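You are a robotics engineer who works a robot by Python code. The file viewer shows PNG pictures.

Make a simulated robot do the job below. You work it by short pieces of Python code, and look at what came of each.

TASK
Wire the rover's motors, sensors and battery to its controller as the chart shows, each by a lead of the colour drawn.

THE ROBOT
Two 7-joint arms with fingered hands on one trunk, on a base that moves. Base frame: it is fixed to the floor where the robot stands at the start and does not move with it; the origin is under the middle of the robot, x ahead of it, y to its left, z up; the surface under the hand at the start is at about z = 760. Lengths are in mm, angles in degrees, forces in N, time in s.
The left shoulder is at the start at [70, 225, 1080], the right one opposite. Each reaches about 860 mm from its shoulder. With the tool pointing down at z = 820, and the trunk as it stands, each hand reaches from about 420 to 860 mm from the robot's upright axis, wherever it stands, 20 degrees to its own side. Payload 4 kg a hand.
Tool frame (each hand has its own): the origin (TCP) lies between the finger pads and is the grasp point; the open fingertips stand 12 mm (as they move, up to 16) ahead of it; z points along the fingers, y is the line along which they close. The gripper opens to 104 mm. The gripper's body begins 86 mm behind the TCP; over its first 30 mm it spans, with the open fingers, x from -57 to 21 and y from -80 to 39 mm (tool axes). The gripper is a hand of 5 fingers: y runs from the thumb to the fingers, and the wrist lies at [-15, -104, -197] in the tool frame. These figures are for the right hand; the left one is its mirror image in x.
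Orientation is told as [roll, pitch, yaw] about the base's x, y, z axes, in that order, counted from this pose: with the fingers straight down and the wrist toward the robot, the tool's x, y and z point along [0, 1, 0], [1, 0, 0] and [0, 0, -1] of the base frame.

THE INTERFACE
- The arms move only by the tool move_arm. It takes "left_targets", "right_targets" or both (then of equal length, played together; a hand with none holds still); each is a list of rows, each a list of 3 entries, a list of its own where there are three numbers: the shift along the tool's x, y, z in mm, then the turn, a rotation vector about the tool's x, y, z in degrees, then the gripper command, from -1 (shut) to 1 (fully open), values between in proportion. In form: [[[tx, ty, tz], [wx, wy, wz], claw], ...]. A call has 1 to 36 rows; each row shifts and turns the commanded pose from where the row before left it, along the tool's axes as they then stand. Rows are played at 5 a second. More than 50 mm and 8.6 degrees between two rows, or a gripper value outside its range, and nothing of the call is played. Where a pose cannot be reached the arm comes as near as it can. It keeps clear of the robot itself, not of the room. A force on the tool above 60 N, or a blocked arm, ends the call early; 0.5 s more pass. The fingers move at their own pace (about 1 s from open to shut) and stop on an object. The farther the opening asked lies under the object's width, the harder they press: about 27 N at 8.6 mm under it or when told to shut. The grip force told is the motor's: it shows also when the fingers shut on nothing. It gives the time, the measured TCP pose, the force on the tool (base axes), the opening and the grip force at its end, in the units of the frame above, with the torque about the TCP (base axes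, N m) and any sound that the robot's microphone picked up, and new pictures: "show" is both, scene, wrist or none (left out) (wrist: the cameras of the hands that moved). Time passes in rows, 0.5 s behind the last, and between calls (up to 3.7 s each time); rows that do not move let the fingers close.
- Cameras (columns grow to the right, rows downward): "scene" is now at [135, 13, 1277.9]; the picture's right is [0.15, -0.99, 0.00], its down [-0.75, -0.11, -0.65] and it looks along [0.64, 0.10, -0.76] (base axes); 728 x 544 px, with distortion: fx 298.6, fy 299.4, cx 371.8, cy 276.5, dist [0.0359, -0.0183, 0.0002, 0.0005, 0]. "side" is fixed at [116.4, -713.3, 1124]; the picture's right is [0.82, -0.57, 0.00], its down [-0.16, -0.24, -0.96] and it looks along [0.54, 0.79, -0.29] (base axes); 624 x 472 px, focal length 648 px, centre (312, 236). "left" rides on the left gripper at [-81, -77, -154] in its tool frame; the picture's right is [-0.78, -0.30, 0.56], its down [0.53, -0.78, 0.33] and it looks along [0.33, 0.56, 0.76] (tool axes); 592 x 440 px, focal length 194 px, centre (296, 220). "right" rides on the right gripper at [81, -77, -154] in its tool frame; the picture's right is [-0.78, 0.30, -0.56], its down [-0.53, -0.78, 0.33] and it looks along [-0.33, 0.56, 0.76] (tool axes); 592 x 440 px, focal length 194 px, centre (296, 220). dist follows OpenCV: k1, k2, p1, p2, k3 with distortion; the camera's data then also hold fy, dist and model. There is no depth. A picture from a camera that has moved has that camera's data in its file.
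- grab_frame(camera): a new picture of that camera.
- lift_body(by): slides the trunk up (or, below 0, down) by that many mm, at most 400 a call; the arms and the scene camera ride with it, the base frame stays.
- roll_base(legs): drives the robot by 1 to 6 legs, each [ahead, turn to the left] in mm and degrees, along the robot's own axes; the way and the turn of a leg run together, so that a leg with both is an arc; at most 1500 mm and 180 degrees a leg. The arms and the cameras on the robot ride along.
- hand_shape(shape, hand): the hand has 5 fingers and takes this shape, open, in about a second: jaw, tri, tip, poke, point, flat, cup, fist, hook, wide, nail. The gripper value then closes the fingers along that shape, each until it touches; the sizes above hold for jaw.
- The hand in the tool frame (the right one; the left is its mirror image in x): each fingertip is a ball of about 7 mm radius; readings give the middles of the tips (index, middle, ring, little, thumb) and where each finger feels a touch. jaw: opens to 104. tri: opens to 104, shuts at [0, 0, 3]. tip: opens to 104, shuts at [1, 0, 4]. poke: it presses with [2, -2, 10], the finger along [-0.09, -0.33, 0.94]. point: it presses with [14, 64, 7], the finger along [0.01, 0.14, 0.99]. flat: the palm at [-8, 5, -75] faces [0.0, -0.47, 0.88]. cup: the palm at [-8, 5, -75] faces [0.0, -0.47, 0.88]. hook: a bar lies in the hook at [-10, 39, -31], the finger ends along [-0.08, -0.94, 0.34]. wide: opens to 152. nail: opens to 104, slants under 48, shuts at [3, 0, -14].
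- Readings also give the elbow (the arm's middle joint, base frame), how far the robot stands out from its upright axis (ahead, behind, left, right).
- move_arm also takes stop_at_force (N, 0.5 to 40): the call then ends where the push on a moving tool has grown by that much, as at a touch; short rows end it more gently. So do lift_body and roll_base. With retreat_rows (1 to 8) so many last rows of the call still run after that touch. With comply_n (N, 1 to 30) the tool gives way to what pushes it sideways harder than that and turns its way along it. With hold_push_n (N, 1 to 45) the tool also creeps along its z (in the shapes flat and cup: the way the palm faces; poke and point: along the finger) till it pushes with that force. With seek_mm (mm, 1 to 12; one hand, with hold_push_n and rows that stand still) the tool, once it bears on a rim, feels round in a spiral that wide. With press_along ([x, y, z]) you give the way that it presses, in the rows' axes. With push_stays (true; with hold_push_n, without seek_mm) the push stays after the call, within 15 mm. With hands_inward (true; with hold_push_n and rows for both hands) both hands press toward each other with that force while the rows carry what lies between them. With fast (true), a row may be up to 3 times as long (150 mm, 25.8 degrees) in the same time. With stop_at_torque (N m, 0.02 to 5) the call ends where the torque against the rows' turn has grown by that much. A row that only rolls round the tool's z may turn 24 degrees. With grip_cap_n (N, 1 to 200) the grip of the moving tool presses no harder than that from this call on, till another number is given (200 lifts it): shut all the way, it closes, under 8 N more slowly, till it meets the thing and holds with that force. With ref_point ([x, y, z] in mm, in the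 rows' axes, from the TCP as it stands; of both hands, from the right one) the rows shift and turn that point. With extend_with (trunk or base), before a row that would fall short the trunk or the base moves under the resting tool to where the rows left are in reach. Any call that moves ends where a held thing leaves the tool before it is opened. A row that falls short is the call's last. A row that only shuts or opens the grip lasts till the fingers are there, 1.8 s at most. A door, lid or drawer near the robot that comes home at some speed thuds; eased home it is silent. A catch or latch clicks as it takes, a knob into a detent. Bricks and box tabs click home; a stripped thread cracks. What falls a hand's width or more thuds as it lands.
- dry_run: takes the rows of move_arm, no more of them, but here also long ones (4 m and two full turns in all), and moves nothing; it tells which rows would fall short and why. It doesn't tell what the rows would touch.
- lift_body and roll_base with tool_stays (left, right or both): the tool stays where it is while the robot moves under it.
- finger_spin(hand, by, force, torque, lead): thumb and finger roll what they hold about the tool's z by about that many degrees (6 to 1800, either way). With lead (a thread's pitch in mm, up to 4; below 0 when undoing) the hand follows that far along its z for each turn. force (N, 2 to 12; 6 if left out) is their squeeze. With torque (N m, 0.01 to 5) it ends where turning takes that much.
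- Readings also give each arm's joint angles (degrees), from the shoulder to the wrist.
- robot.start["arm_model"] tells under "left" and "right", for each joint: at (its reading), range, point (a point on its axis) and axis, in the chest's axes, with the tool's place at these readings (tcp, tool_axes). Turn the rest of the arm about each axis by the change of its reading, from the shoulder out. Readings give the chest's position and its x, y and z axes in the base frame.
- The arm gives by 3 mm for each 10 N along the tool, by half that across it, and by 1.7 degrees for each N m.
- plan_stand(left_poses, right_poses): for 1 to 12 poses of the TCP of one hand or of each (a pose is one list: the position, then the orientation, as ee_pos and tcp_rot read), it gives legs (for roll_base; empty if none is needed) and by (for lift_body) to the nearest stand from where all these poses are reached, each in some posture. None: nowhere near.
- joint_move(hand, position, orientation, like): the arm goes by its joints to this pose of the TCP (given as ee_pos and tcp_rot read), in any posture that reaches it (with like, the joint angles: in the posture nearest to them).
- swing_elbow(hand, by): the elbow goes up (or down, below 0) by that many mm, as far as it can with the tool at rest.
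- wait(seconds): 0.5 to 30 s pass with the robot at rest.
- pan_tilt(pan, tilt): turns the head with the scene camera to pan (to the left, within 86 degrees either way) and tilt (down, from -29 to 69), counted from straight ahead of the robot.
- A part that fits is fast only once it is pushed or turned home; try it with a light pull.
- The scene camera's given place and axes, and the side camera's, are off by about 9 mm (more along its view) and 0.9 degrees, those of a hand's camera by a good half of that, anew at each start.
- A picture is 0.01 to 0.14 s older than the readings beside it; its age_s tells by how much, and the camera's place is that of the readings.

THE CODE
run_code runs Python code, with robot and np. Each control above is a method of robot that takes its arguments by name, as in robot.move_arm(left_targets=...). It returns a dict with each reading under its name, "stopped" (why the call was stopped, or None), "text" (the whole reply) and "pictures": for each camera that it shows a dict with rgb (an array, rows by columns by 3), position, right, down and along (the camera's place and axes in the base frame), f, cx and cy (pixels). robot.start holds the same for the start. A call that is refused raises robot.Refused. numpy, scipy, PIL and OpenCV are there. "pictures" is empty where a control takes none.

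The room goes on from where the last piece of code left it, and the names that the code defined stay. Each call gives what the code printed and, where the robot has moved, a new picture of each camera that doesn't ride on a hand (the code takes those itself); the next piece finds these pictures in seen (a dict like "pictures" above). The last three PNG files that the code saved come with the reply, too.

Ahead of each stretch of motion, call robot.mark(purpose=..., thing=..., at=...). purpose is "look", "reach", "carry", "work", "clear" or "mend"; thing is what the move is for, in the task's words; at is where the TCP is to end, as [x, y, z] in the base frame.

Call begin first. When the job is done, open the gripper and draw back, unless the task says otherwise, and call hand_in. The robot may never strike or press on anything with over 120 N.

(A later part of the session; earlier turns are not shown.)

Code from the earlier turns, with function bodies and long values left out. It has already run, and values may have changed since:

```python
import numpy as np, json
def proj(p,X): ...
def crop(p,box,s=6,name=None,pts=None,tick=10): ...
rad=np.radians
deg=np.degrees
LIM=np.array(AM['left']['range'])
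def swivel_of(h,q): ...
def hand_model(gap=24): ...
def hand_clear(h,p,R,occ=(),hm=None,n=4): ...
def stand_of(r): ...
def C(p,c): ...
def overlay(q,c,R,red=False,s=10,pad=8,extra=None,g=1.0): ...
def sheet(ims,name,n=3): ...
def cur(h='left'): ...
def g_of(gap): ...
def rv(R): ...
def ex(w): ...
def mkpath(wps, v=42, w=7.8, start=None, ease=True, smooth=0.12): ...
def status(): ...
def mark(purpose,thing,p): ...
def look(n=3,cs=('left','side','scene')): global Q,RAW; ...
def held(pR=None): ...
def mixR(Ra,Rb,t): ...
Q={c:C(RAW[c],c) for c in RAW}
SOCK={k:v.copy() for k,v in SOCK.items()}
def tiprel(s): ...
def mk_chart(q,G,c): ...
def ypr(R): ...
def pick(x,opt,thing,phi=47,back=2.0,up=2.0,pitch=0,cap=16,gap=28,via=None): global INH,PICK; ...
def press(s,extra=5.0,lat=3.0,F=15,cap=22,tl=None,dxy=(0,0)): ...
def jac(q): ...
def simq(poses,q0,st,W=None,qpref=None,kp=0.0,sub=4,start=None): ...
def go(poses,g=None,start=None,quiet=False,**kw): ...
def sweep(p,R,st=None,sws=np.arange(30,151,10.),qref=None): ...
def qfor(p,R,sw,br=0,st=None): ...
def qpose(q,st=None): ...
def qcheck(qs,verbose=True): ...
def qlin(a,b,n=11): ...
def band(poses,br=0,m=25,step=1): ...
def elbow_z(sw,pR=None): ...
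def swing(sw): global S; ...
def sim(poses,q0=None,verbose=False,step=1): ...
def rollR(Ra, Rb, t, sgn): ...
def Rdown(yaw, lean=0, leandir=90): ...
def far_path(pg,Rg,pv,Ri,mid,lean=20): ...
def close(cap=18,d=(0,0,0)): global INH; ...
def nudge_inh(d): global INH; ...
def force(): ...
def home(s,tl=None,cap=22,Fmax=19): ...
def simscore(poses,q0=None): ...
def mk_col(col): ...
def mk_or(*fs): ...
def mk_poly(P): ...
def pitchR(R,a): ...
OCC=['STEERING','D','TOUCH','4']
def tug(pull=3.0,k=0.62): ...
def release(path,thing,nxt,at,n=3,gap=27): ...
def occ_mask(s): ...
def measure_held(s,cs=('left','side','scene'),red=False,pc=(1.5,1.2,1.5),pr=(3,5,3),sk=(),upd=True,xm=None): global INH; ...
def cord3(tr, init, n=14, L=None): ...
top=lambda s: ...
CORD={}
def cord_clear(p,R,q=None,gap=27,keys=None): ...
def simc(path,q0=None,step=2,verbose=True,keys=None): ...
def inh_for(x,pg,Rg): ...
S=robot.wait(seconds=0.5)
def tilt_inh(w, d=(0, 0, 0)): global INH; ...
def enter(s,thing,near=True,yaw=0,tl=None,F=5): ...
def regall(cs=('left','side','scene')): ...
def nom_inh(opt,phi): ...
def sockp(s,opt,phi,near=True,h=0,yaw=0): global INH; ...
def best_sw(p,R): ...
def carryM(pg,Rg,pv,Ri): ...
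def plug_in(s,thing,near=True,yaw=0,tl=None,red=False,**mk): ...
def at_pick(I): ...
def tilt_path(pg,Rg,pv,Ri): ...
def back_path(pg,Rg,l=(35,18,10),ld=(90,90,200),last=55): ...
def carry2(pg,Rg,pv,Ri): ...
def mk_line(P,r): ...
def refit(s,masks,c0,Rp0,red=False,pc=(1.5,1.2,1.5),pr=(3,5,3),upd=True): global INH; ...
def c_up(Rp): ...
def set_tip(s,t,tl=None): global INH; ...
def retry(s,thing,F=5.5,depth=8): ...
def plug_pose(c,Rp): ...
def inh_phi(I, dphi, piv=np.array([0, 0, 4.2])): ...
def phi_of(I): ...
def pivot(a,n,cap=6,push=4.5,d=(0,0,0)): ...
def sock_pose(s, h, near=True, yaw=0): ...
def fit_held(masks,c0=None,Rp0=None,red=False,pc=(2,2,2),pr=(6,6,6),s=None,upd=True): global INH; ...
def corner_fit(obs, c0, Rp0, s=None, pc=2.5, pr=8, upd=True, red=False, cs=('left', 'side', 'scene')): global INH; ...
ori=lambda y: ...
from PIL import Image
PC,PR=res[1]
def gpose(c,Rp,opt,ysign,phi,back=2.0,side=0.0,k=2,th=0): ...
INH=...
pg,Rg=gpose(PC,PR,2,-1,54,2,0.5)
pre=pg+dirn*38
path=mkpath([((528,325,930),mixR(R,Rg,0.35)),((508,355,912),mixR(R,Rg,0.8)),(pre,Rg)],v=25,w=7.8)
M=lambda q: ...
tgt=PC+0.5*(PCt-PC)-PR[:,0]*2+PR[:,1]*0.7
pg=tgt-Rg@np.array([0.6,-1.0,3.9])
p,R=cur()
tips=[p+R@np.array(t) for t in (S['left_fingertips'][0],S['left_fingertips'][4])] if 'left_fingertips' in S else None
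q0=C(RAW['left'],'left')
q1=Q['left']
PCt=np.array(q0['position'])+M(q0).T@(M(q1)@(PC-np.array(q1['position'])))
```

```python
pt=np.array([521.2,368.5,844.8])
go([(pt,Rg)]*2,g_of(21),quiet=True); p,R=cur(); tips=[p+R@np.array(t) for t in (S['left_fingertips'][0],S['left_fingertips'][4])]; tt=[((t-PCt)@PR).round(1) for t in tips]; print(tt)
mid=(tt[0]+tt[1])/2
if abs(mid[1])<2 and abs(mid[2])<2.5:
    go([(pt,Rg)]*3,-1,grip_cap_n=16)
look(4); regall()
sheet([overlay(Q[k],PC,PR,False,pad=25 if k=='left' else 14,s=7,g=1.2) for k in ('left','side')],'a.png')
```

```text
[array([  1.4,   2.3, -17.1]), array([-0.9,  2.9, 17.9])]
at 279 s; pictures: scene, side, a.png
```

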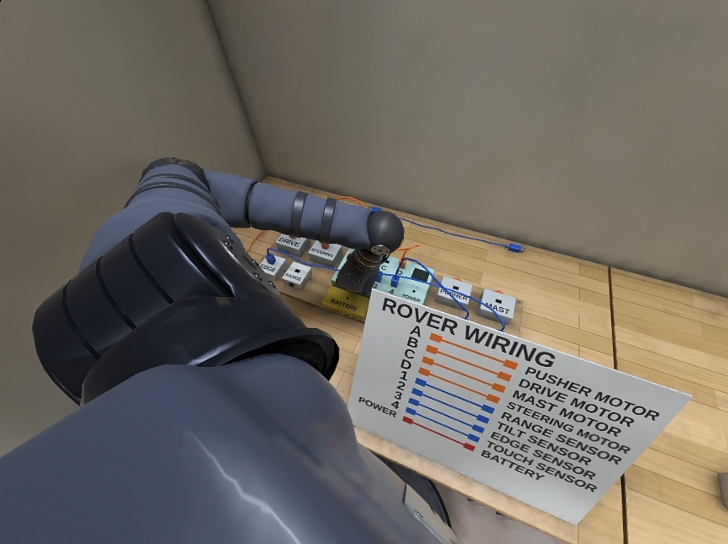

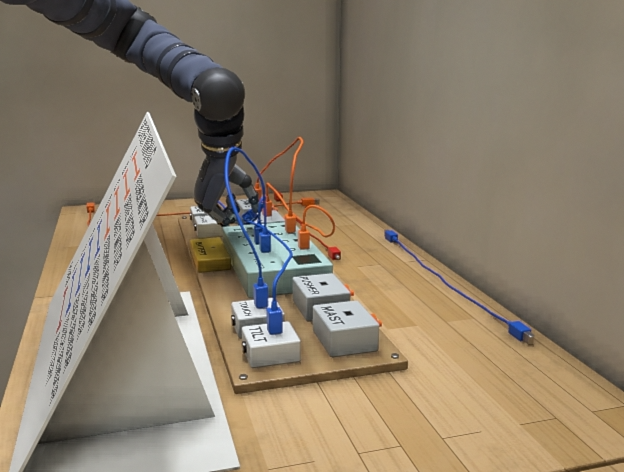

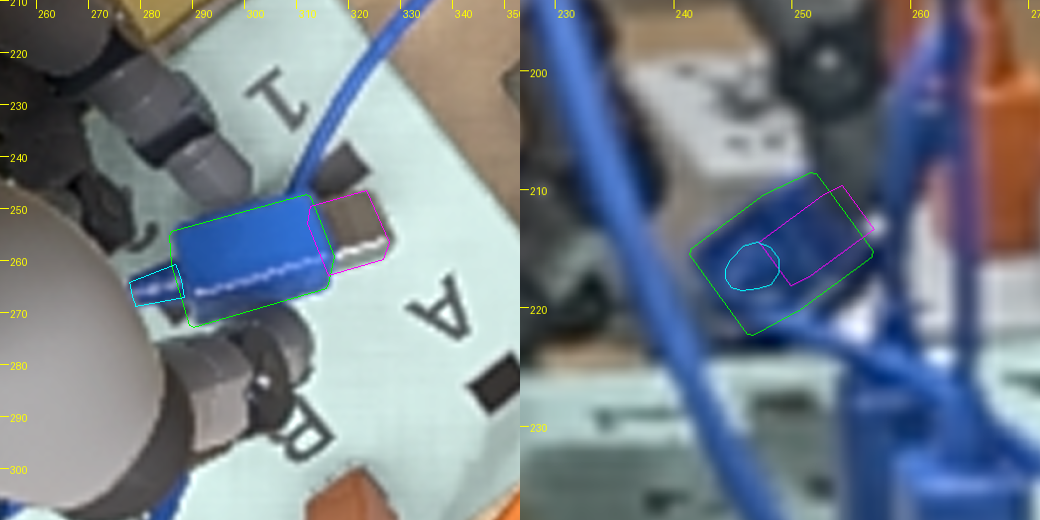

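```python
status()
pt2=pt-PR[:,1]*3.0-PR[:,0]*1.6
go([(pt2,Rg)]*2,g_of(21),quiet=True); p,R=cur(); tips=[p+R@np.array(t) for t in (S['left_fingertips'][0],S['left_fingertips'][4])]; tt=[((t-PCt)@PR).round(1) for t in tips]; print(tt)
mid=(tt[0]+tt[1])/2
if abs(mid[1])<2 and abs(mid[2])<2.5:
    go([(pt2,Rg)]*3,-1,grip_cap_n=16)
look(4); regall()
sheet([overlay(Q[k],PC,PR,False,pad=25 if k=='left' else 14,s=7,g=1.2) for k in ('left','side')],'a.png')
```

```text
t 279.1 stop: None | p [521.33 369.81 844.8 ] F [-0.6   0.22  0.1 ] Tq [ 0.   -0.01  0.03] gap 22.6 gf 0.1 
  q [15.5, 70.6, -44.8, 121.0, 49.0, -95.3, -109.5] sw 82 arm clear 49 chest z 1238.3 tips [-1.2, 17.2, 4.1] [0.2, -17.8, 2.3]
   left joints allow a turn about the tool's z of : [90.0, -70.0]
[array([ -4.8,  -2.8, -17.3]), array([-3.9, -1. , 19.7])]
t 281.0 stop: None | p [522.22 366.52 843.2 ] F [0.47 0.16 0.3 ] Tq [0.01 0.01 0.02] gap 7.4 gf 16.2 
  q [15.8, 69.9, -44.9, 120.5, 48.7, -95.6, -109.4] sw 81 arm clear 50 chest z 1238.3 tips [-1.5, 11.1, 3.7] [-0.2, -13.5, 2.8]
   left_mean force : [-0.39, -0.03, -0.11]
   left_touch : [[0.4, 6.9, 4.2], None, None, None, [-0.3, -8.4, 2.7]]
   right_mean force : [0.28, 0.1, -0.5]
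   left joints allow a turn about the tool's z of : [90.0, -70.0]
  err [0.16 0.54 0.52] [-0.   -0.17  0.09]
at 281 s; pictures: scene, side, a.png
```

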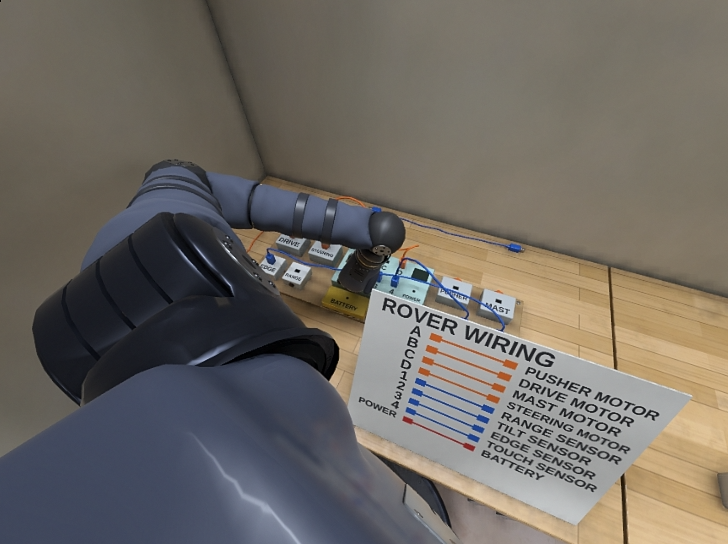

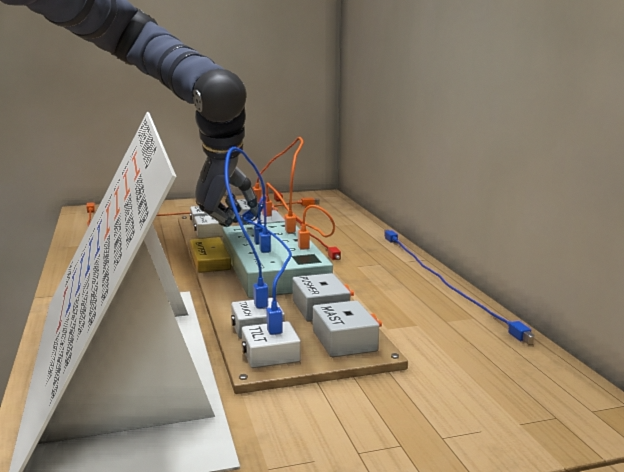

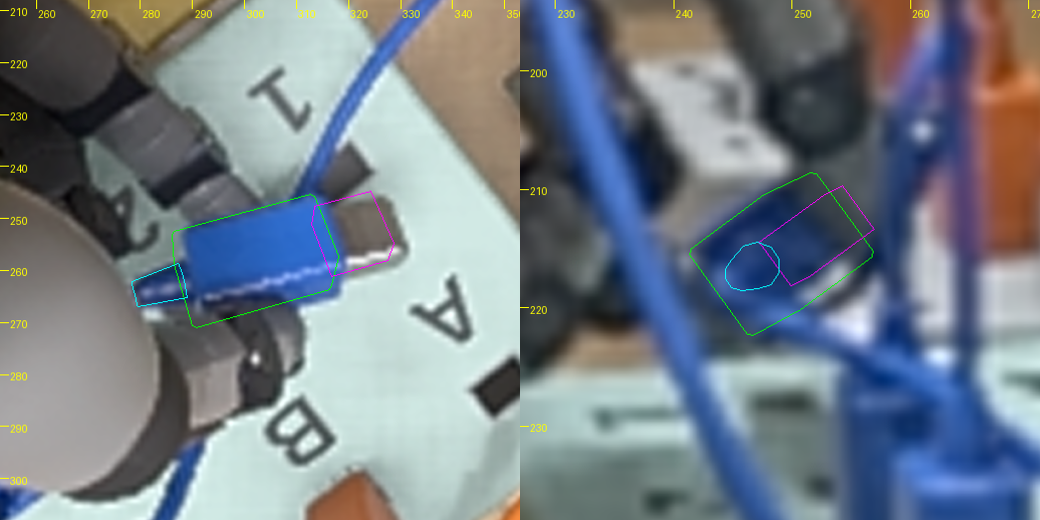

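```python
crop(RAW['left'],(270,230,340,290),14,'a.png',tick=5)
crop(RAW['side'],(232,200,268,232),24,'b.png',tick=5)
```

```text
at 281 s; pictures: a.png, b.png
```

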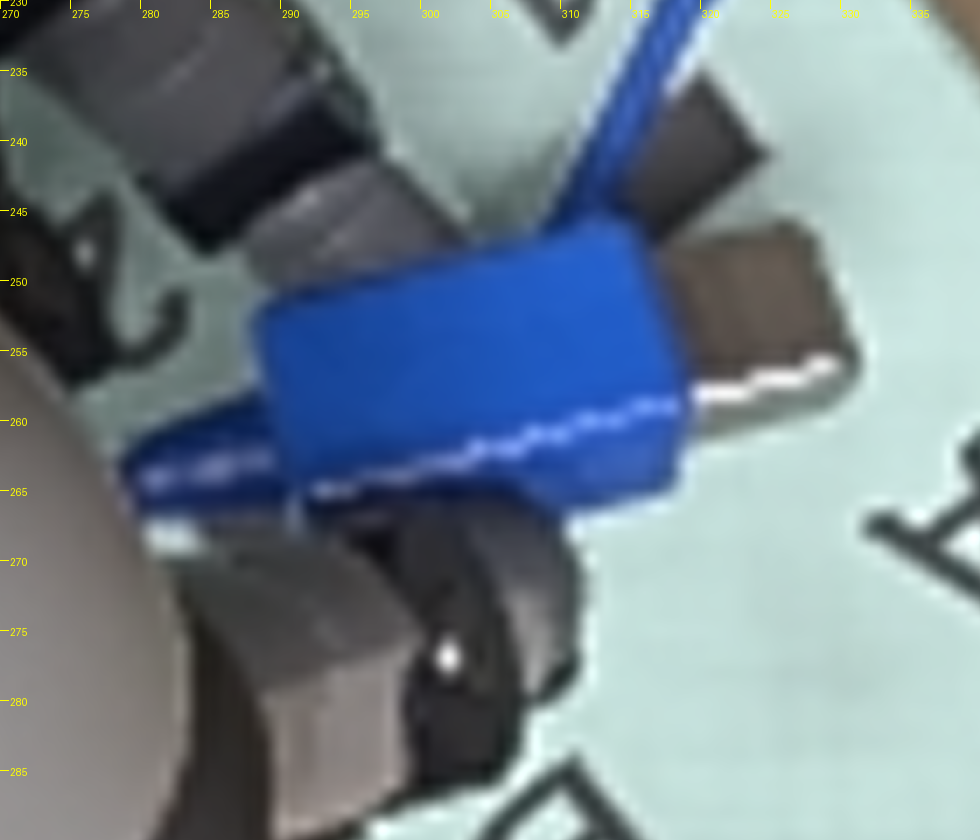

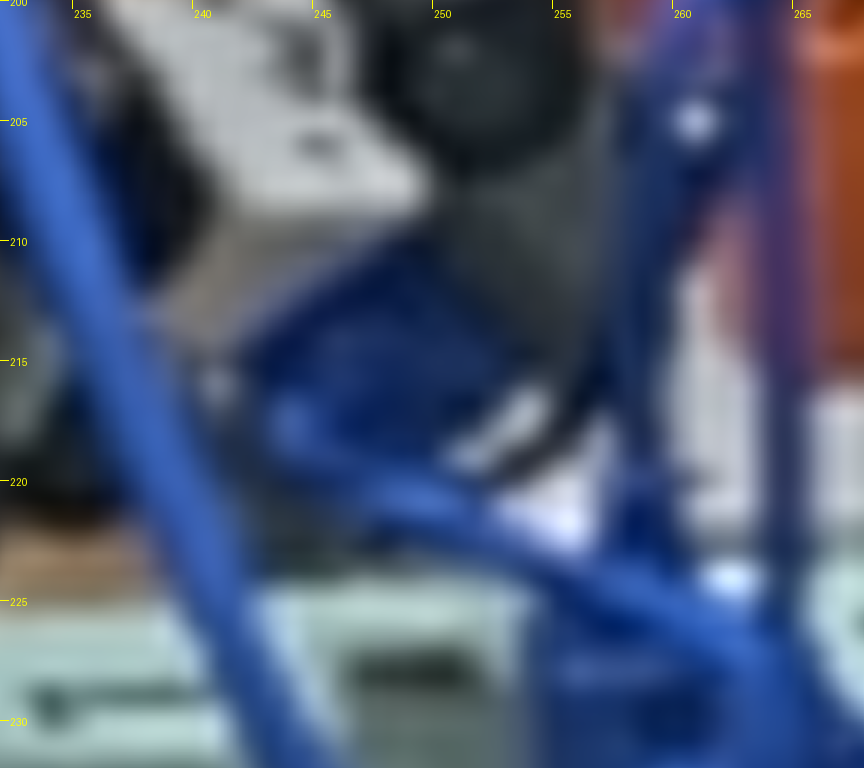

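```python
obs=[('left','top',(287.8,251.8),0.5),('left','top',(291.3,265.3),0.6),('left','bot',(314.7,245),0.5),('left','bot',(319.8,258.7),0.5),('left','bot',(318,265.2),0.5),
     ('left','tip',(327.7,245.7),0.5),('left','tip',(331.3,255.7),0.5),('left','tip',(330,259),0.6),('side','top',(241.7,214.8),0.5)]
c,Rp=corner_fit(obs,PC+[1.5,0.8,0],PR,None,pc=1.5,pr=6,cs=('left','side')); print(c-PC,ypr(Rp),INH[0],INH[1].round(2))
p,R=cur(); print([((p+R@np.array(t)-c)@Rp).round(1) for t in (S['left_fingertips'][0],S['left_fingertips'][4])])
```

```text
cost 7.7 axis [ 0.45  0.89 -0.11] wide [ 0.73 -0.29  0.62] in hand [-3.98  0.15  4.02] phi -53.9 
  touches in plug axes [array([-3.8, -2.6, -6.6]), array([-3.3, -1.2,  8.7])]
[0.95 1.16 0.94] [62.99  6.52 51.03] [-3.98  0.15  4.02] [[-0.81 -0.59  0.03]
 [-0.05  0.01 -1.  ]
 [ 0.59 -0.81 -0.04]]
[array([ -2.7,  -1.1, -10.8]), array([-3.1, -1.4, 13.8])]
at 281 s; pictures: a.png
```

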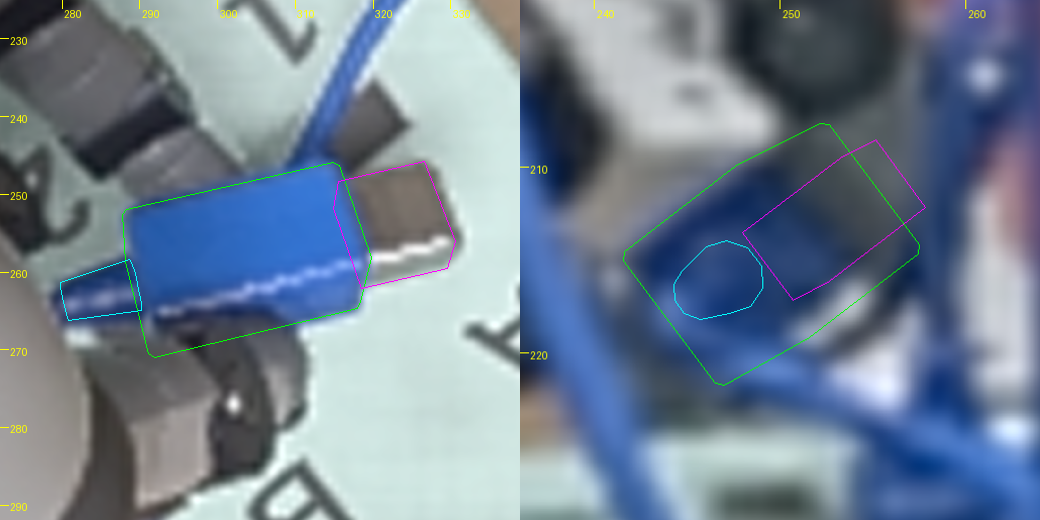

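```python
pv,Ri=sock_pose('2',17,True,-90); p,R=cur(); print(pv,Ri.round(2),deg(np.linalg.norm(rv(R.T@Ri))))
def via(cen,Rr): return (np.array(cen,float)-Rr@INH[0],Rr)
path=mkpath([(p+[-6,2,12],R),via((512,362,866),mixR(R,Ri,0.35)),via((510,354,860),mixR(R,Ri,0.8)),(pv+[-12,0,2],Ri),(pv,Ri)],v=12,w=7)
qs=simc(path,step=2,keys=['3','4','B','D'])
for i in range(0,len(path),2):
    pp,RR=path[i]; cc=pp+RR@INH[0]; ax=RR@INH[1][:,0]; pts=cc+np.linspace(-14,25,14)[:,None]*ax
    print(i,'tip',(cc+ax*25.4).round(),'relief to TILT',np.linalg.norm(cc-ax*23-top('TILT')).round(),'plug axis to cord3',np.linalg.norm(pts[:,None]-CORD['3'],axis=-1).min().round(1))
```

```text
[526.73 351.99 848.47] [[ 0.59 -0.01  0.81]
 [ 0.03 -1.   -0.04]
 [ 0.81  0.05 -0.59]] 109.13668417765743
n=19 room 48@0 body 128 joint -13(j3)@18 hand (10.1, 'tips', 'plug3')@18 max dq 24 end sw 83 [ 119.  127. -160.  118.  -12.    4.   -5.]
cords (4, '3', 'tips') @ 18
  0 [519. 368. 850.] sw 82 [  16.   71.  -45.  122.   49.  -96. -109.] (17.4, 'tips', 'ctl') (6, '3', 'tips')
  2 [514. 367. 861.] sw 86 [  12.   77.  -41.  125.   55.  -86. -103.] (27.9, 'tips', 'ctl') (15, '3', 'tips')
  4 [512. 362. 867.] sw 94 [  7.  86. -39. 127.  60. -69. -94.] (33.5, 'tips', 'ctl') (18, '3', 'tips')
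  6 [511. 358. 870.] sw 105 [  4.  95. -42. 128.  62. -48. -85.] (34.8, 'tips', 'plug3') (20, '3', 'tips')
  8 [510. 356. 869.] sw 113 [  5. 101. -49. 129.  57. -29. -72.] (30.0, 'tips', 'plug3') (22, '3', 'tips')
  10 [510. 355. 869.] sw 117 [ 15. 103. -65. 128.  38. -15. -49.] (26.2, 'tips', 'plug3') (23, '3', 'tips')
  12 [509. 353. 867.] sw 113 [  53.  103. -105.  127.    5.   -8.  -16.] (23.2, 'tips', 'plug3') (24, '3', 'tips')
  14 [510. 353. 863.] sw 101 [  95.  112. -143.  125.  -10.   -3.   -4.] (20.2, 'tips', 'plug3') (21, '3', 'tips')
  16 [513. 352. 852.] sw 86 [ 114.  126. -158.  121.  -12.    3.   -5.] (12.2, 'tips', 'plug3') (12, '3', 'tips')
  18 [527. 352. 848.] sw 83 [ 119.  127. -160.  118.  -12.    4.   -5.] (10.1, 'tips', 'plug3') (4, '3', 'tips')
  18 [527. 352. 848.] sw 83 [ 119.  127. -160.  118.  -12.    4.   -5.] (10.1, 'tips', 'plug3') (4, '3', 'tips')
0 tip [533. 395. 845.] relief to TILT 335.0 plug axis to cord3 17.7
2 tip [526. 395. 853.] relief to TILT 334.0 plug axis to cord3 27.8
4 tip [520. 389. 855.] relief to TILT 330.0 plug axis to cord3 28.8
6 tip [516. 383. 852.] relief to TILT 328.0 plug axis to cord3 27.2
8 tip [513. 378. 848.] relief to TILT 328.0 plug axis to cord3 23.5
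10 tip [511. 372. 843.] relief to TILT 329.0 plug axis to cord3 21.2
12 tip [509. 366. 838.] relief to TILT 331.0 plug axis to cord3 20.5
14 tip [510. 359. 833.] relief to TILT 333.0 plug axis to cord3 21.2
16 tip [514. 353. 821.] relief to TILT 335.0 plug axis to cord3 19.6
18 tip [528. 352. 818.] relief to TILT 337.0 plug axis to cord3 7.3
at 281 s; pictures: none, as the robot has not moved
```

```python
out=[]
w0=rv(Ri@R.T); w0/=np.linalg.norm(w0); e1=np.cross(w0,[0,0,1.]); e1/=np.linalg.norm(e1); e2=np.cross(w0,e1); print(w0,e1,e2)
for sw0 in (None,62):
  q0=S['left_joint angles'] if sw0 is None else qfor(p,R,sw0)
  for a in (-30,-15,0,15,30):
    for b in (-30,-15,0,15,30):
        D=lambda f:ex(rad(a*e1+b*e2)*f)
        pth=mkpath([(p+[-6,2,12],R),via((512,362,868),D(0.9)@mixR(R,Ri,0.35)),via((510,354,862),D(0.7)@mixR(R,Ri,0.75)),(pv+[-12,0,2],Ri),(pv,Ri)],v=12,w=7)
        qs=simq(pth,q0,stand_of(S)); jm=np.minimum(qs-LIM[:,0],LIM[:,1]-qs).min(); sws=[deg(swivel_of('left',q)) for q in qs]
        out.append((sw0,a,b,len(pth),round(jm),round(max(sws)),round(sws[-1]),round(np.abs(np.diff(qs,axis=0)).max()),qs[-1].round()))
for o in sorted(out,key=lambda o:o[5])[:14]: print(o)
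print([o for o in sorted(out,key=lambda o:o[5]) if o[0] is None][:5])
```

```text
[-0.8  -0.17  0.58] [-0.21  0.98  0.  ] [-0.56 -0.12 -0.82]
(62, -15, -15, 20, 7, 62, 54, 16, array([ -48.,   31.,   28.,  118.,   92.,  -26., -121.]))
(62, 0, -30, 21, 3, 62, 37, 14, array([ -41.,   19.,   34.,  118.,   84.,  -42., -122.]))
(62, 0, -15, 20, 7, 62, 27, 9, array([ -36.,   13.,   38.,  118.,   81.,  -50., -124.]))
(62, 0, 0, 19, 7, 62, 22, 7, array([ -33.,    9.,   40.,  118.,   79.,  -54., -125.]))
(62, 15, -30, 22, -2, 62, 22, 10, array([ -32.,    9.,   40.,  118.,   79.,  -55., -125.]))
(62, 15, -15, 20, 6, 62, 16, 8, array([ -30.,    6.,   43.,  118.,   77.,  -60., -126.]))
(62, 15, 0, 20, 7, 62, 14, 6, array([ -28.,    4.,   44.,  118.,   76.,  -61., -127.]))
(62, 15, 15, 20, 7, 62, 15, 8, array([ -29.,    5.,   43.,  118.,   77.,  -61., -126.]))
(62, 30, -30, 23, -8, 62, 14, 10, array([ -28.,    4.,   44.,  118.,   76.,  -62., -127.]))
(62, 30, -15, 22, -1, 62, 11, 8, array([ -27.,    2.,   46.,  118.,   75.,  -64., -128.]))
(62, 30, 0, 21, 6, 62, 11, 7, array([ -26.,    2.,   46.,  118.,   75.,  -64., -128.]))
(62, 30, 15, 22, 7, 62, 12, 8, array([ -27.,    3.,   45.,  118.,   76.,  -63., -127.]))
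(62, -15, 0, 20, 7, 63, 40, 6, array([ -42.,   21.,   32.,  118.,   86.,  -39., -122.]))
(62, 0, 15, 20, 7, 63, 22, 9, array([ -33.,    9.,   40.,  118.,   79.,  -55., -125.]))
[(None, 15, -15, 20, -12, 116, 79, 32, array([ 120.,  129., -159.,  118.,  -45.,    5.,   26.])), (None, 30, -30, 23, -8, 116, 114, 35, array([  95.,  103., -155.,  118.,  -91.,  -27.,   88.])), (None, 0, 0, 19, -13, 117, 83, 25, array([ 119.,  127., -160.,  118.,  -12.,    4.,   -5.])), (None, 15, 15, 20, -53, 117, 86, 22, array([ 117.,  124., -160.,  118.,  210.,   -5., -225.])), (None, 30, 0, 21, -21, 117, 83, 33, array([ 118.,  126., -160.,  118.,  175.,   -4., -192.]))]
at 281 s; pictures: none, as the robot has not moved
```

```python
mark('carry','blue lead plug for socket 2',pv)
go(mkpath([(p+[-7,1,14],R)],v=8),quiet=True); swing(64)
p,R=cur()
for a,b in ((-15,0),(-8,0),(0,0),(-15,-8)):
    D=lambda f:ex(rad(a*e1+b*e2)*f)
    pth=mkpath([via((512,362,868),D(0.9)@mixR(R,Ri,0.35)),via((510,354,862),D(0.7)@mixR(R,Ri,0.75)),(pv+[-12,0,2],Ri),(pv,Ri)],v=12,w=7)
    print(a,b); qs=simc(pth,verbose=False,keys=['3','4','B','D'])
```

```text
swing by -69.39306639263305
t 283.2 stop: None | p [514.54 368.07 856.7 ] F [-0.54  0.98 -0.1 ] Tq [ 0.02  0.01 -0.02] gap 7.1 gf 15.6 
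  q [-3.0, 58.2, -17.3, 123.4, 40.2, -108.2, -120.0] sw 64 arm clear 47 chest z 1238.0 tips [-1.5, 11.1, 3.7] [-0.2, -13.5, 2.8]
   left_touch : [[0.0, 6.1, 3.6], None, None, None, [0.3, -9.6, 2.1]]
-15 0
n=19 room 46@1 body 70 joint 9(j4)@6 hand (10.1, 'tips', 'plug3')@18 max dq 6 end sw 43 [ -43.   23.   31.  118.   86.  -36. -122.]
cords (4, '3', 'tips') @ 18
-8 0
n=18 room 49@0 body 52 joint 9(j6)@0 hand (10.1, 'tips', 'plug3')@17 max dq 7 end sw 32 [ -38.   16.   36.  118.   82.  -46. -123.]
cords (4, '3', 'tips') @ 17
0 0
n=18 room 51@0 body 40 joint 9(j6)@0 hand (10.1, 'tips', 'plug3')@17 max dq 7 end sw 24 [ -34.   10.   39.  118.   79.  -53. -124.]
cords (4, '3', 'tips') @ 17
-15 -8
n=19 room 40@5 body 81 joint 9(j4)@7 hand (10.1, 'tips', 'plug3')@18 max dq 11 end sw 49 [ -46.   28.   29.  118.   89.  -31. -121.]
cords (4, '3', 'tips') @ 18
at 283 s; pictures: scene, side
```

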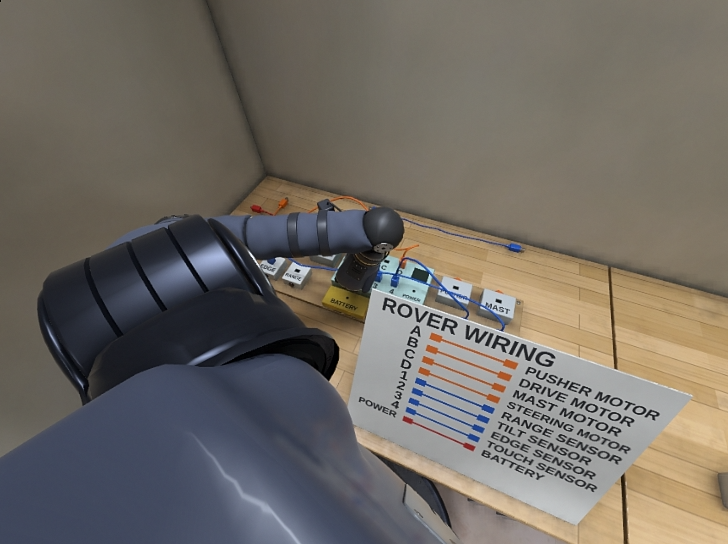

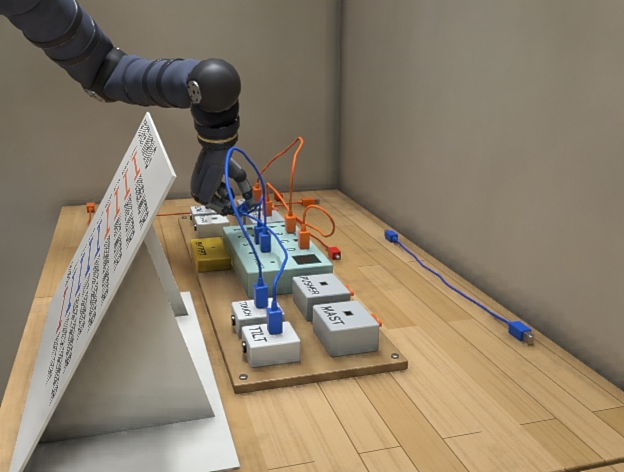

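```python
a,b=-15,0; D=lambda f:ex(rad(a*e1+b*e2)*f)
pth=mkpath([via((512,362,868),D(0.9)@mixR(R,Ri,0.35)),via((510,354,862),D(0.7)@mixR(R,Ri,0.75)),(pv+[-12,0,3],Ri),(pv+[0,0,1],Ri)],v=12,w=7)
go(pth)
look(5); regall(); c,Rp=held()
e=[SOCK['2']+np.array([[4,6,0],[4,-6,0],[-4,-6,0],[-4,6,0],[4,6,0]])]
sheet([overlay(Q[k],c,Rp,False,pad=16 if k=='left' else 12,s=8,g=1.2,extra=e) for k in ('left','side','scene')],'a.png')
Image.fromarray(np.clip(RAW['left']['rgb'],0,255).astype(np.uint8)).resize((1184,880),Image.BICUBIC).save('b.png')
```

```text
t 287.3 stop: None | p [528.56 351.98 849.6 ] F [-0.69 -1.71  0.1 ] Tq [0.03 0.01 0.01] gap 7.1 gf 16.4 
  q [-46.2, 28.0, 29.4, 118.2, 89.7, -31.0, -121.4] sw 49 arm clear 155 chest z 1237.5 tips [-1.5, 11.1, 3.7] [1.3, -13.9, 2.8]
   left_touch : [[-0.3, 7.5, 4.1], None, None, None, [-0.2, -9.5, 2.7]]
   left joints allow a turn about the tool's z of : [190.0, -70.0]
  err [ 1.83 -0.    0.13] [-0.19 -0.05  0.03]
at 287 s; pictures: scene, side, a.png, b.png
```

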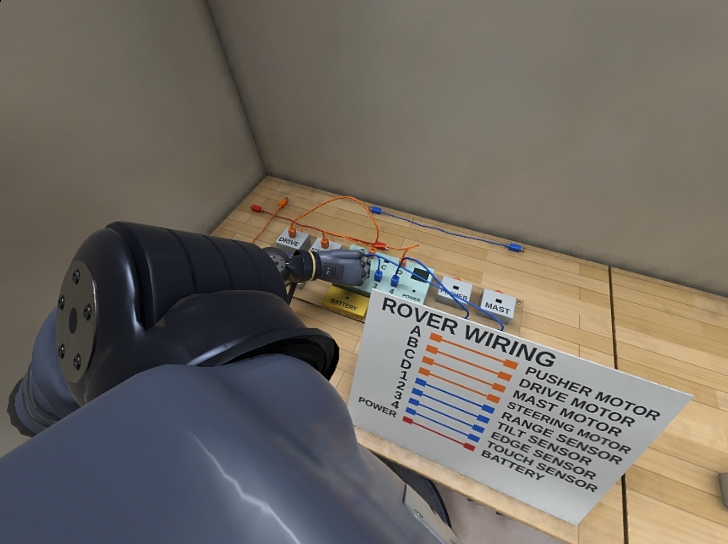

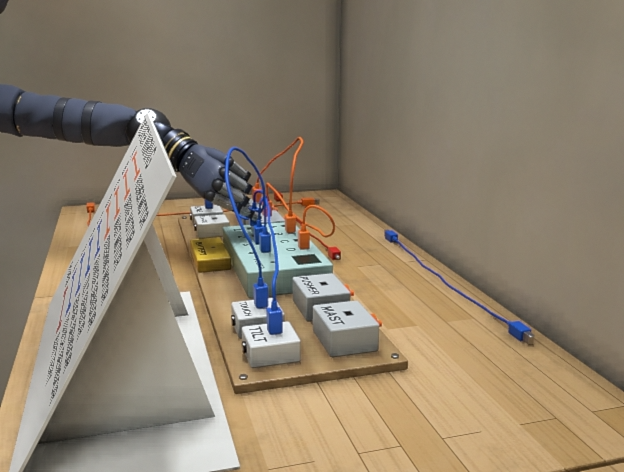

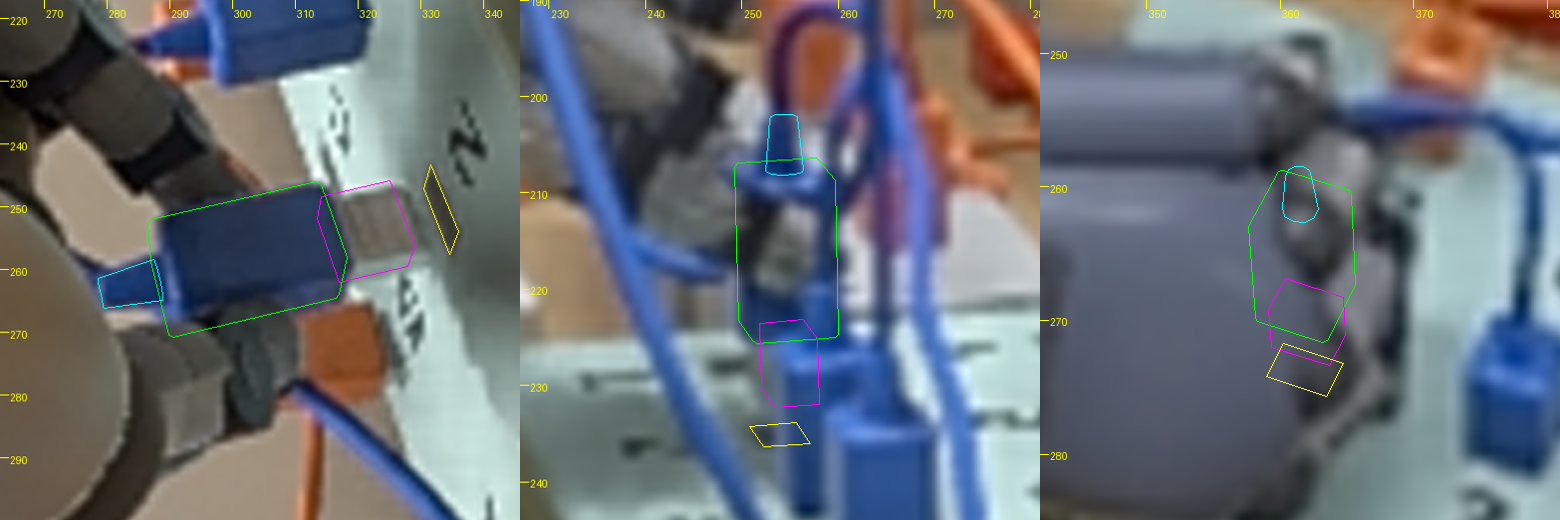

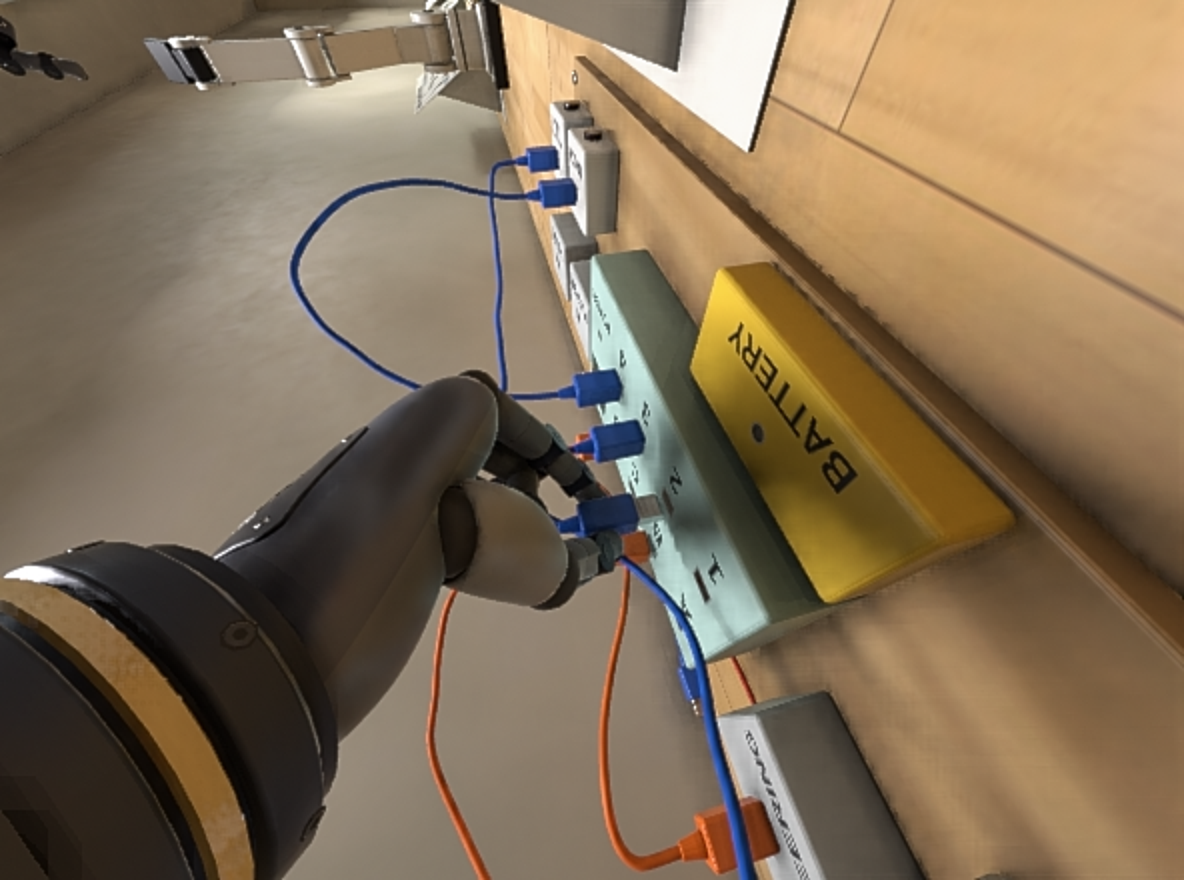

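```python
crop(RAW['left'],(275,235,345,280),16,'a.png',tick=5)
crop(RAW['side'],(238,195,270,243),20,'b.png',tick=5)
```

```text
at 287 s; pictures: a.png, b.png
```

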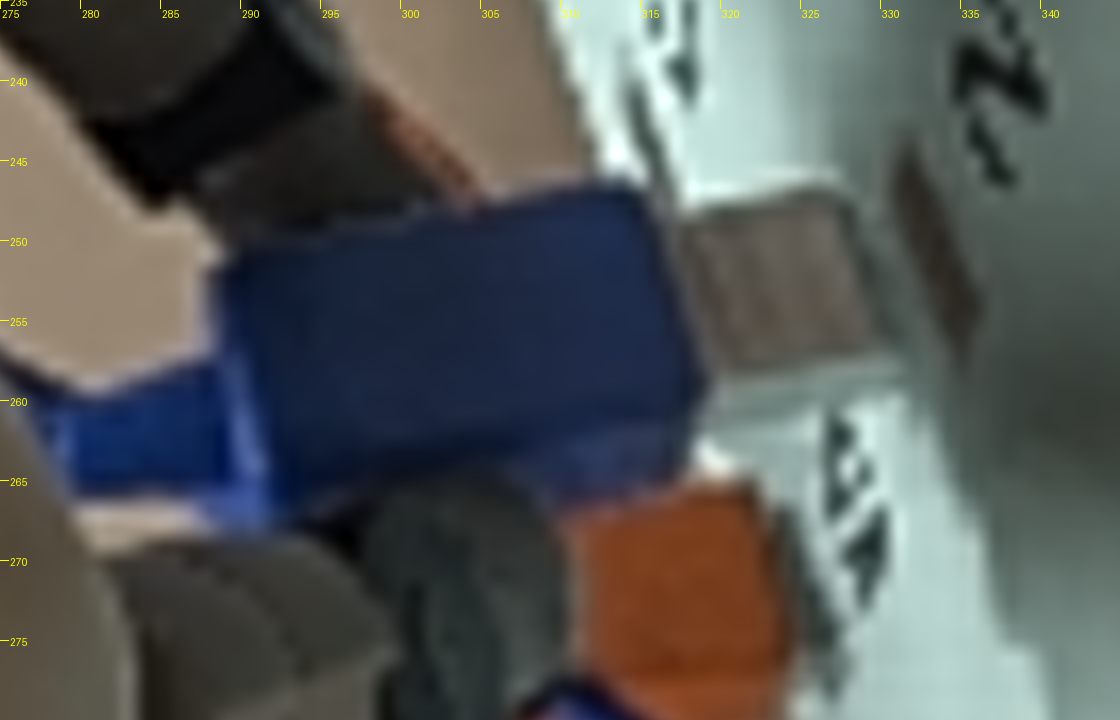

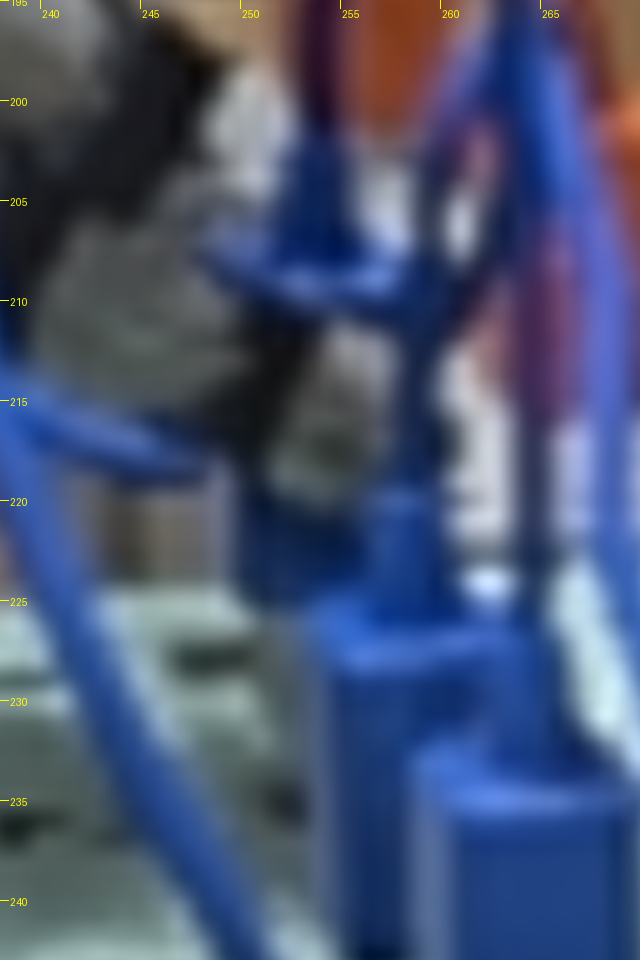

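```python
obs=[('left','top',(288.0,251.3),0.5),('left','top',(291.6,265.3),0.6),('left','bot',(315,245.6),0.5),('left','bot',(319.8,259),0.5),('left','bot',(318,265.2),0.5),
     ('left','tip',(327.8,246.3),0.5),('left','tip',(331.5,256.5),0.6),('left','tip',(330,259.7),0.8),('left','rt',(279,263),0.8),
     ('side','top',(248,206.8),0.6),('side','rt',(253.7,202),0.5),('side','rb',(253.8,208),0.5),('side','bot',(249.7,223.5),0.7),('side','bot',(251,225.8),0.7)]
c0_,Rp0_=held(); c,Rp=corner_fit(obs,c0_,Rp0_,'2',pc=1.5,pr=5,cs=('left','side'))
print(tiprel('2')); ps,Rs=sock_pose('2',0,True,-90); print(ps,deg(rv(Rs@cur()[1].T)),hand_clear('left',ps,Rs,OCC,hand_model(12),4))
```

```text
cost 16.9 axis [ 0.02  0.01 -1.  ] wide [0.01 1.   0.01] in hand [-5.14 -0.76  3.43] phi -52.8 ('tip', array([1.21, 1.2 , 6.  ]))
  touches in plug axes [array([-4. , -3.4, -8. ]), array([-3.8, -2.4,  9. ])]
[1.21 1.2  6.  ]
[528.01 351.19 832.11] [-0.72  1.18  0.45] [(10.0, 'fingers', 'plug3'), (10.5, 'tips', 'ctl'), (11.4, 'tips', 'plug3'), (16.3, 'curled', 'plug3')]
at 287 s; pictures: a.png
```

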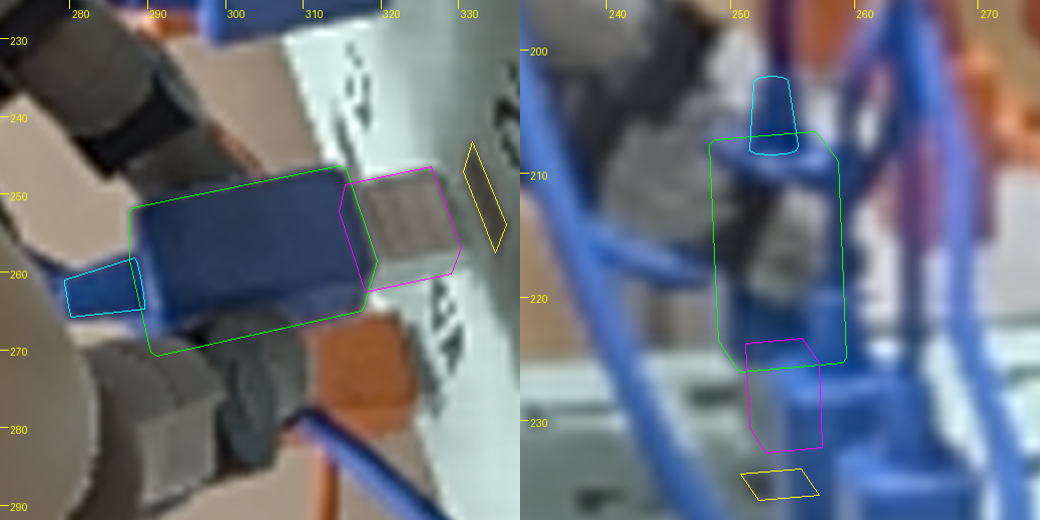

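```python
enter('2','blue lead plug for socket 2',True,-90)
look(4); regall(); c,Rp=held()
sheet([overlay(Q[k],c,Rp,False,pad=14 if k=='left' else 10,s=9,g=1.3,extra=e) for k in ('left','side')],'a.png')
```

```text
before [-1.69  0.41  2.39] None
t 289.9 stop: stopped in row 7 (left hand): the force on the tool changed by as much as was asked; the commanded pose now lies on the row's line, as far along as the tool got | p [527.68 349.89 839.5 ] F [-1.11 -0.16 -0.7 ] Tq [-0.    0.01  0.  ] gap 7.0 gf 15.8 
  q [-45.1, 28.0, 28.1, 116.8, 89.2, -30.9, -120.7] sw 49 arm clear 154 chest z 1237.5 tips [-1.5, 11.1, 3.7] [0.7, -12.8, 2.6]
   left_touch : [[-0.3, 6.3, 3.8], None, None, None, [0.4, -8.5, 3.3]]
   left joints allow a turn about the tool's z of : [200.0, -70.0]
   stopped in row 7 (left hand) : the force on the tool changed by as much as was asked; the commanded pose now lies on the row's line, as far along as the tool got
  err [ 0.11 -1.19  5.39] [0.   0.1  0.09]
tip [-0.29 -1.11 -4.11]
at 290 s; pictures: scene, side, a.png
```

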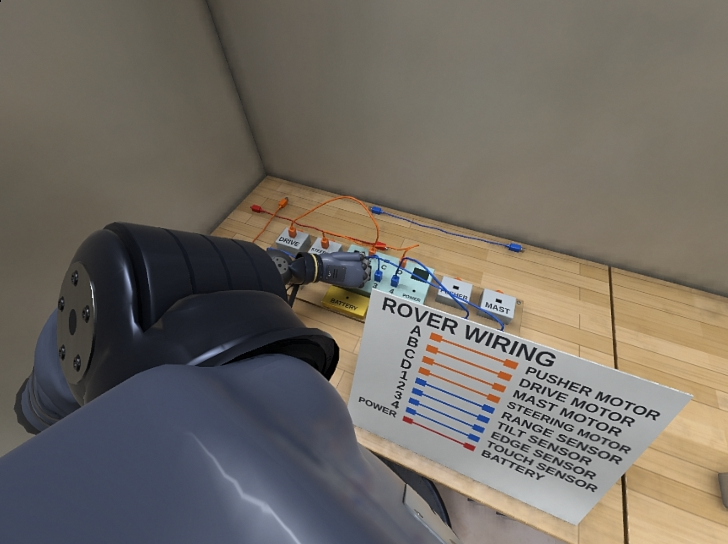

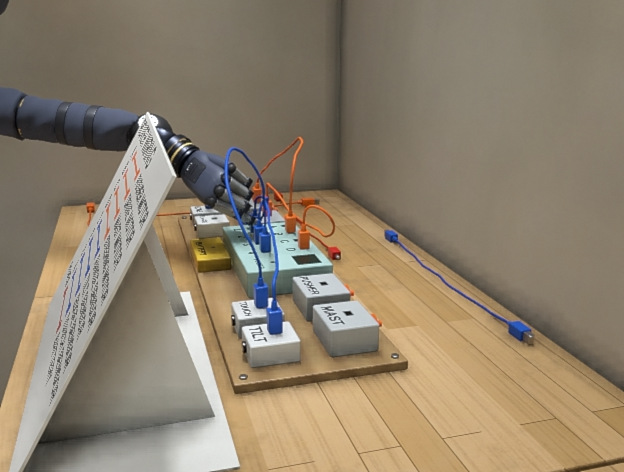

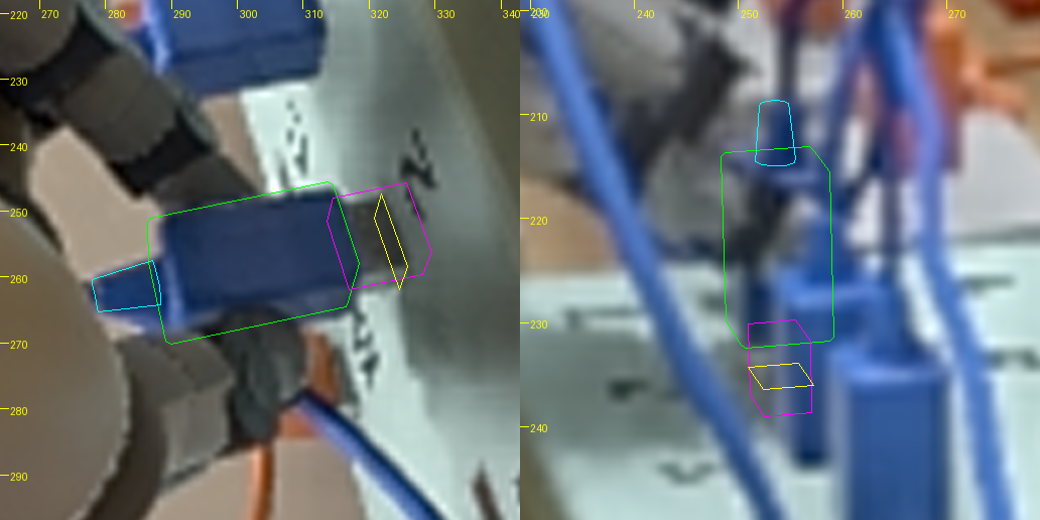

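```python
h=home('2'); print('heard',h)
if h: ok=tug(); print('held',ok)
look(4); regall(); c,Rp=held()
sheet([overlay(Q[k],c,Rp,False,pad=14 if k=='left' else 10,s=9,g=1.3,extra=e) for k in ('left','side')],'a.png')
```

```text
tip [ 1.22 -0.55 -7.11] F [-1.36 -2.88  9.7 ] grip 22.0 None None
  tip [  0.21  -2.02 -10.41] F [-0.28 -1.68 16.9 ] grip 22.2 None None
  tip [  0.12  -0.19 -12.61] F [-0.31 -3.8  19.3 ] grip 21.8 None None
heard None
at 293 s; pictures: scene, side, a.png
```

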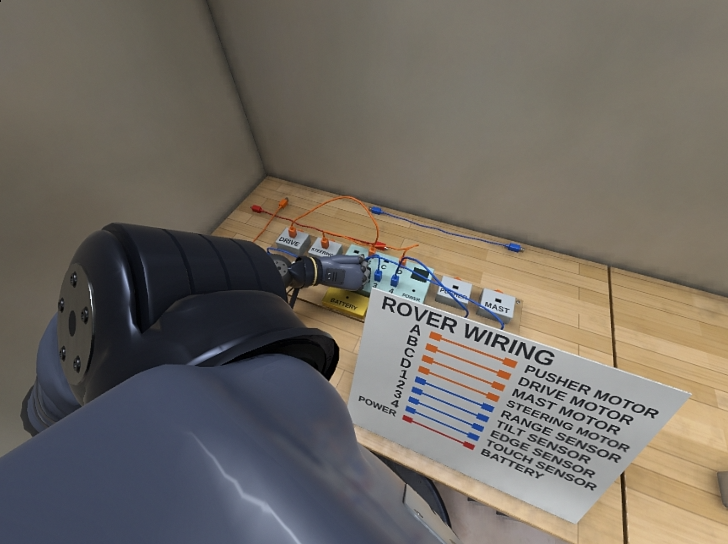

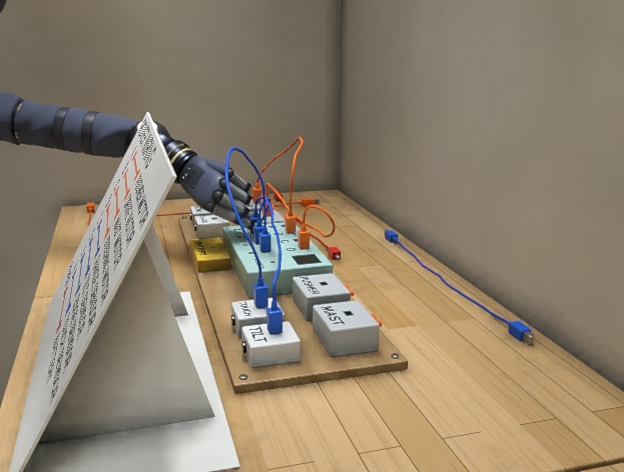

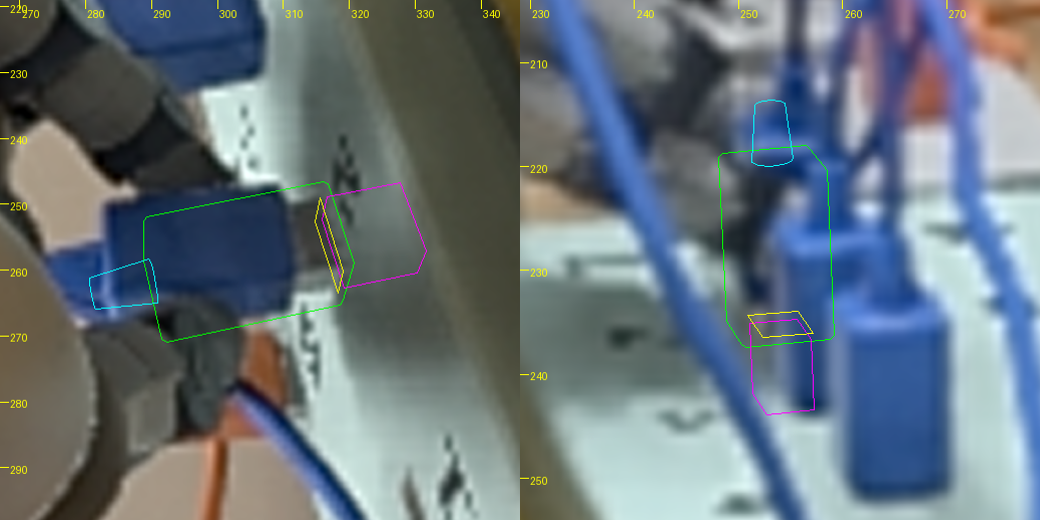

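```python
status()
crop(RAW['left'],(265,235,335,280),16,'a.png',tick=5)
crop(RAW['side'],(238,198,270,246),20,'b.png',tick=5)
```

```text
t 292.8 stop: None | p [527.49 351.1  831.  ] F [-0.31 -3.8  19.3 ] Tq [-0.16 -0.05  0.1 ] gap 5.2 gf 21.8 
  q [-44.2, 26.4, 27.8, 114.9, 92.3, -31.0, -125.9] sw 47 arm clear 141 chest z 1235.9 tips [0.0, 13.3, 5.3] [5.9, -9.4, 1.7]
   left_touch : [[-0.1, 9.7, 4.8], None, None, None, [5.4, -6.2, 2.3]]
   left joints allow a turn about the tool's z of : [210.0, -60.0]
at 293 s; pictures: a.png, b.png
```

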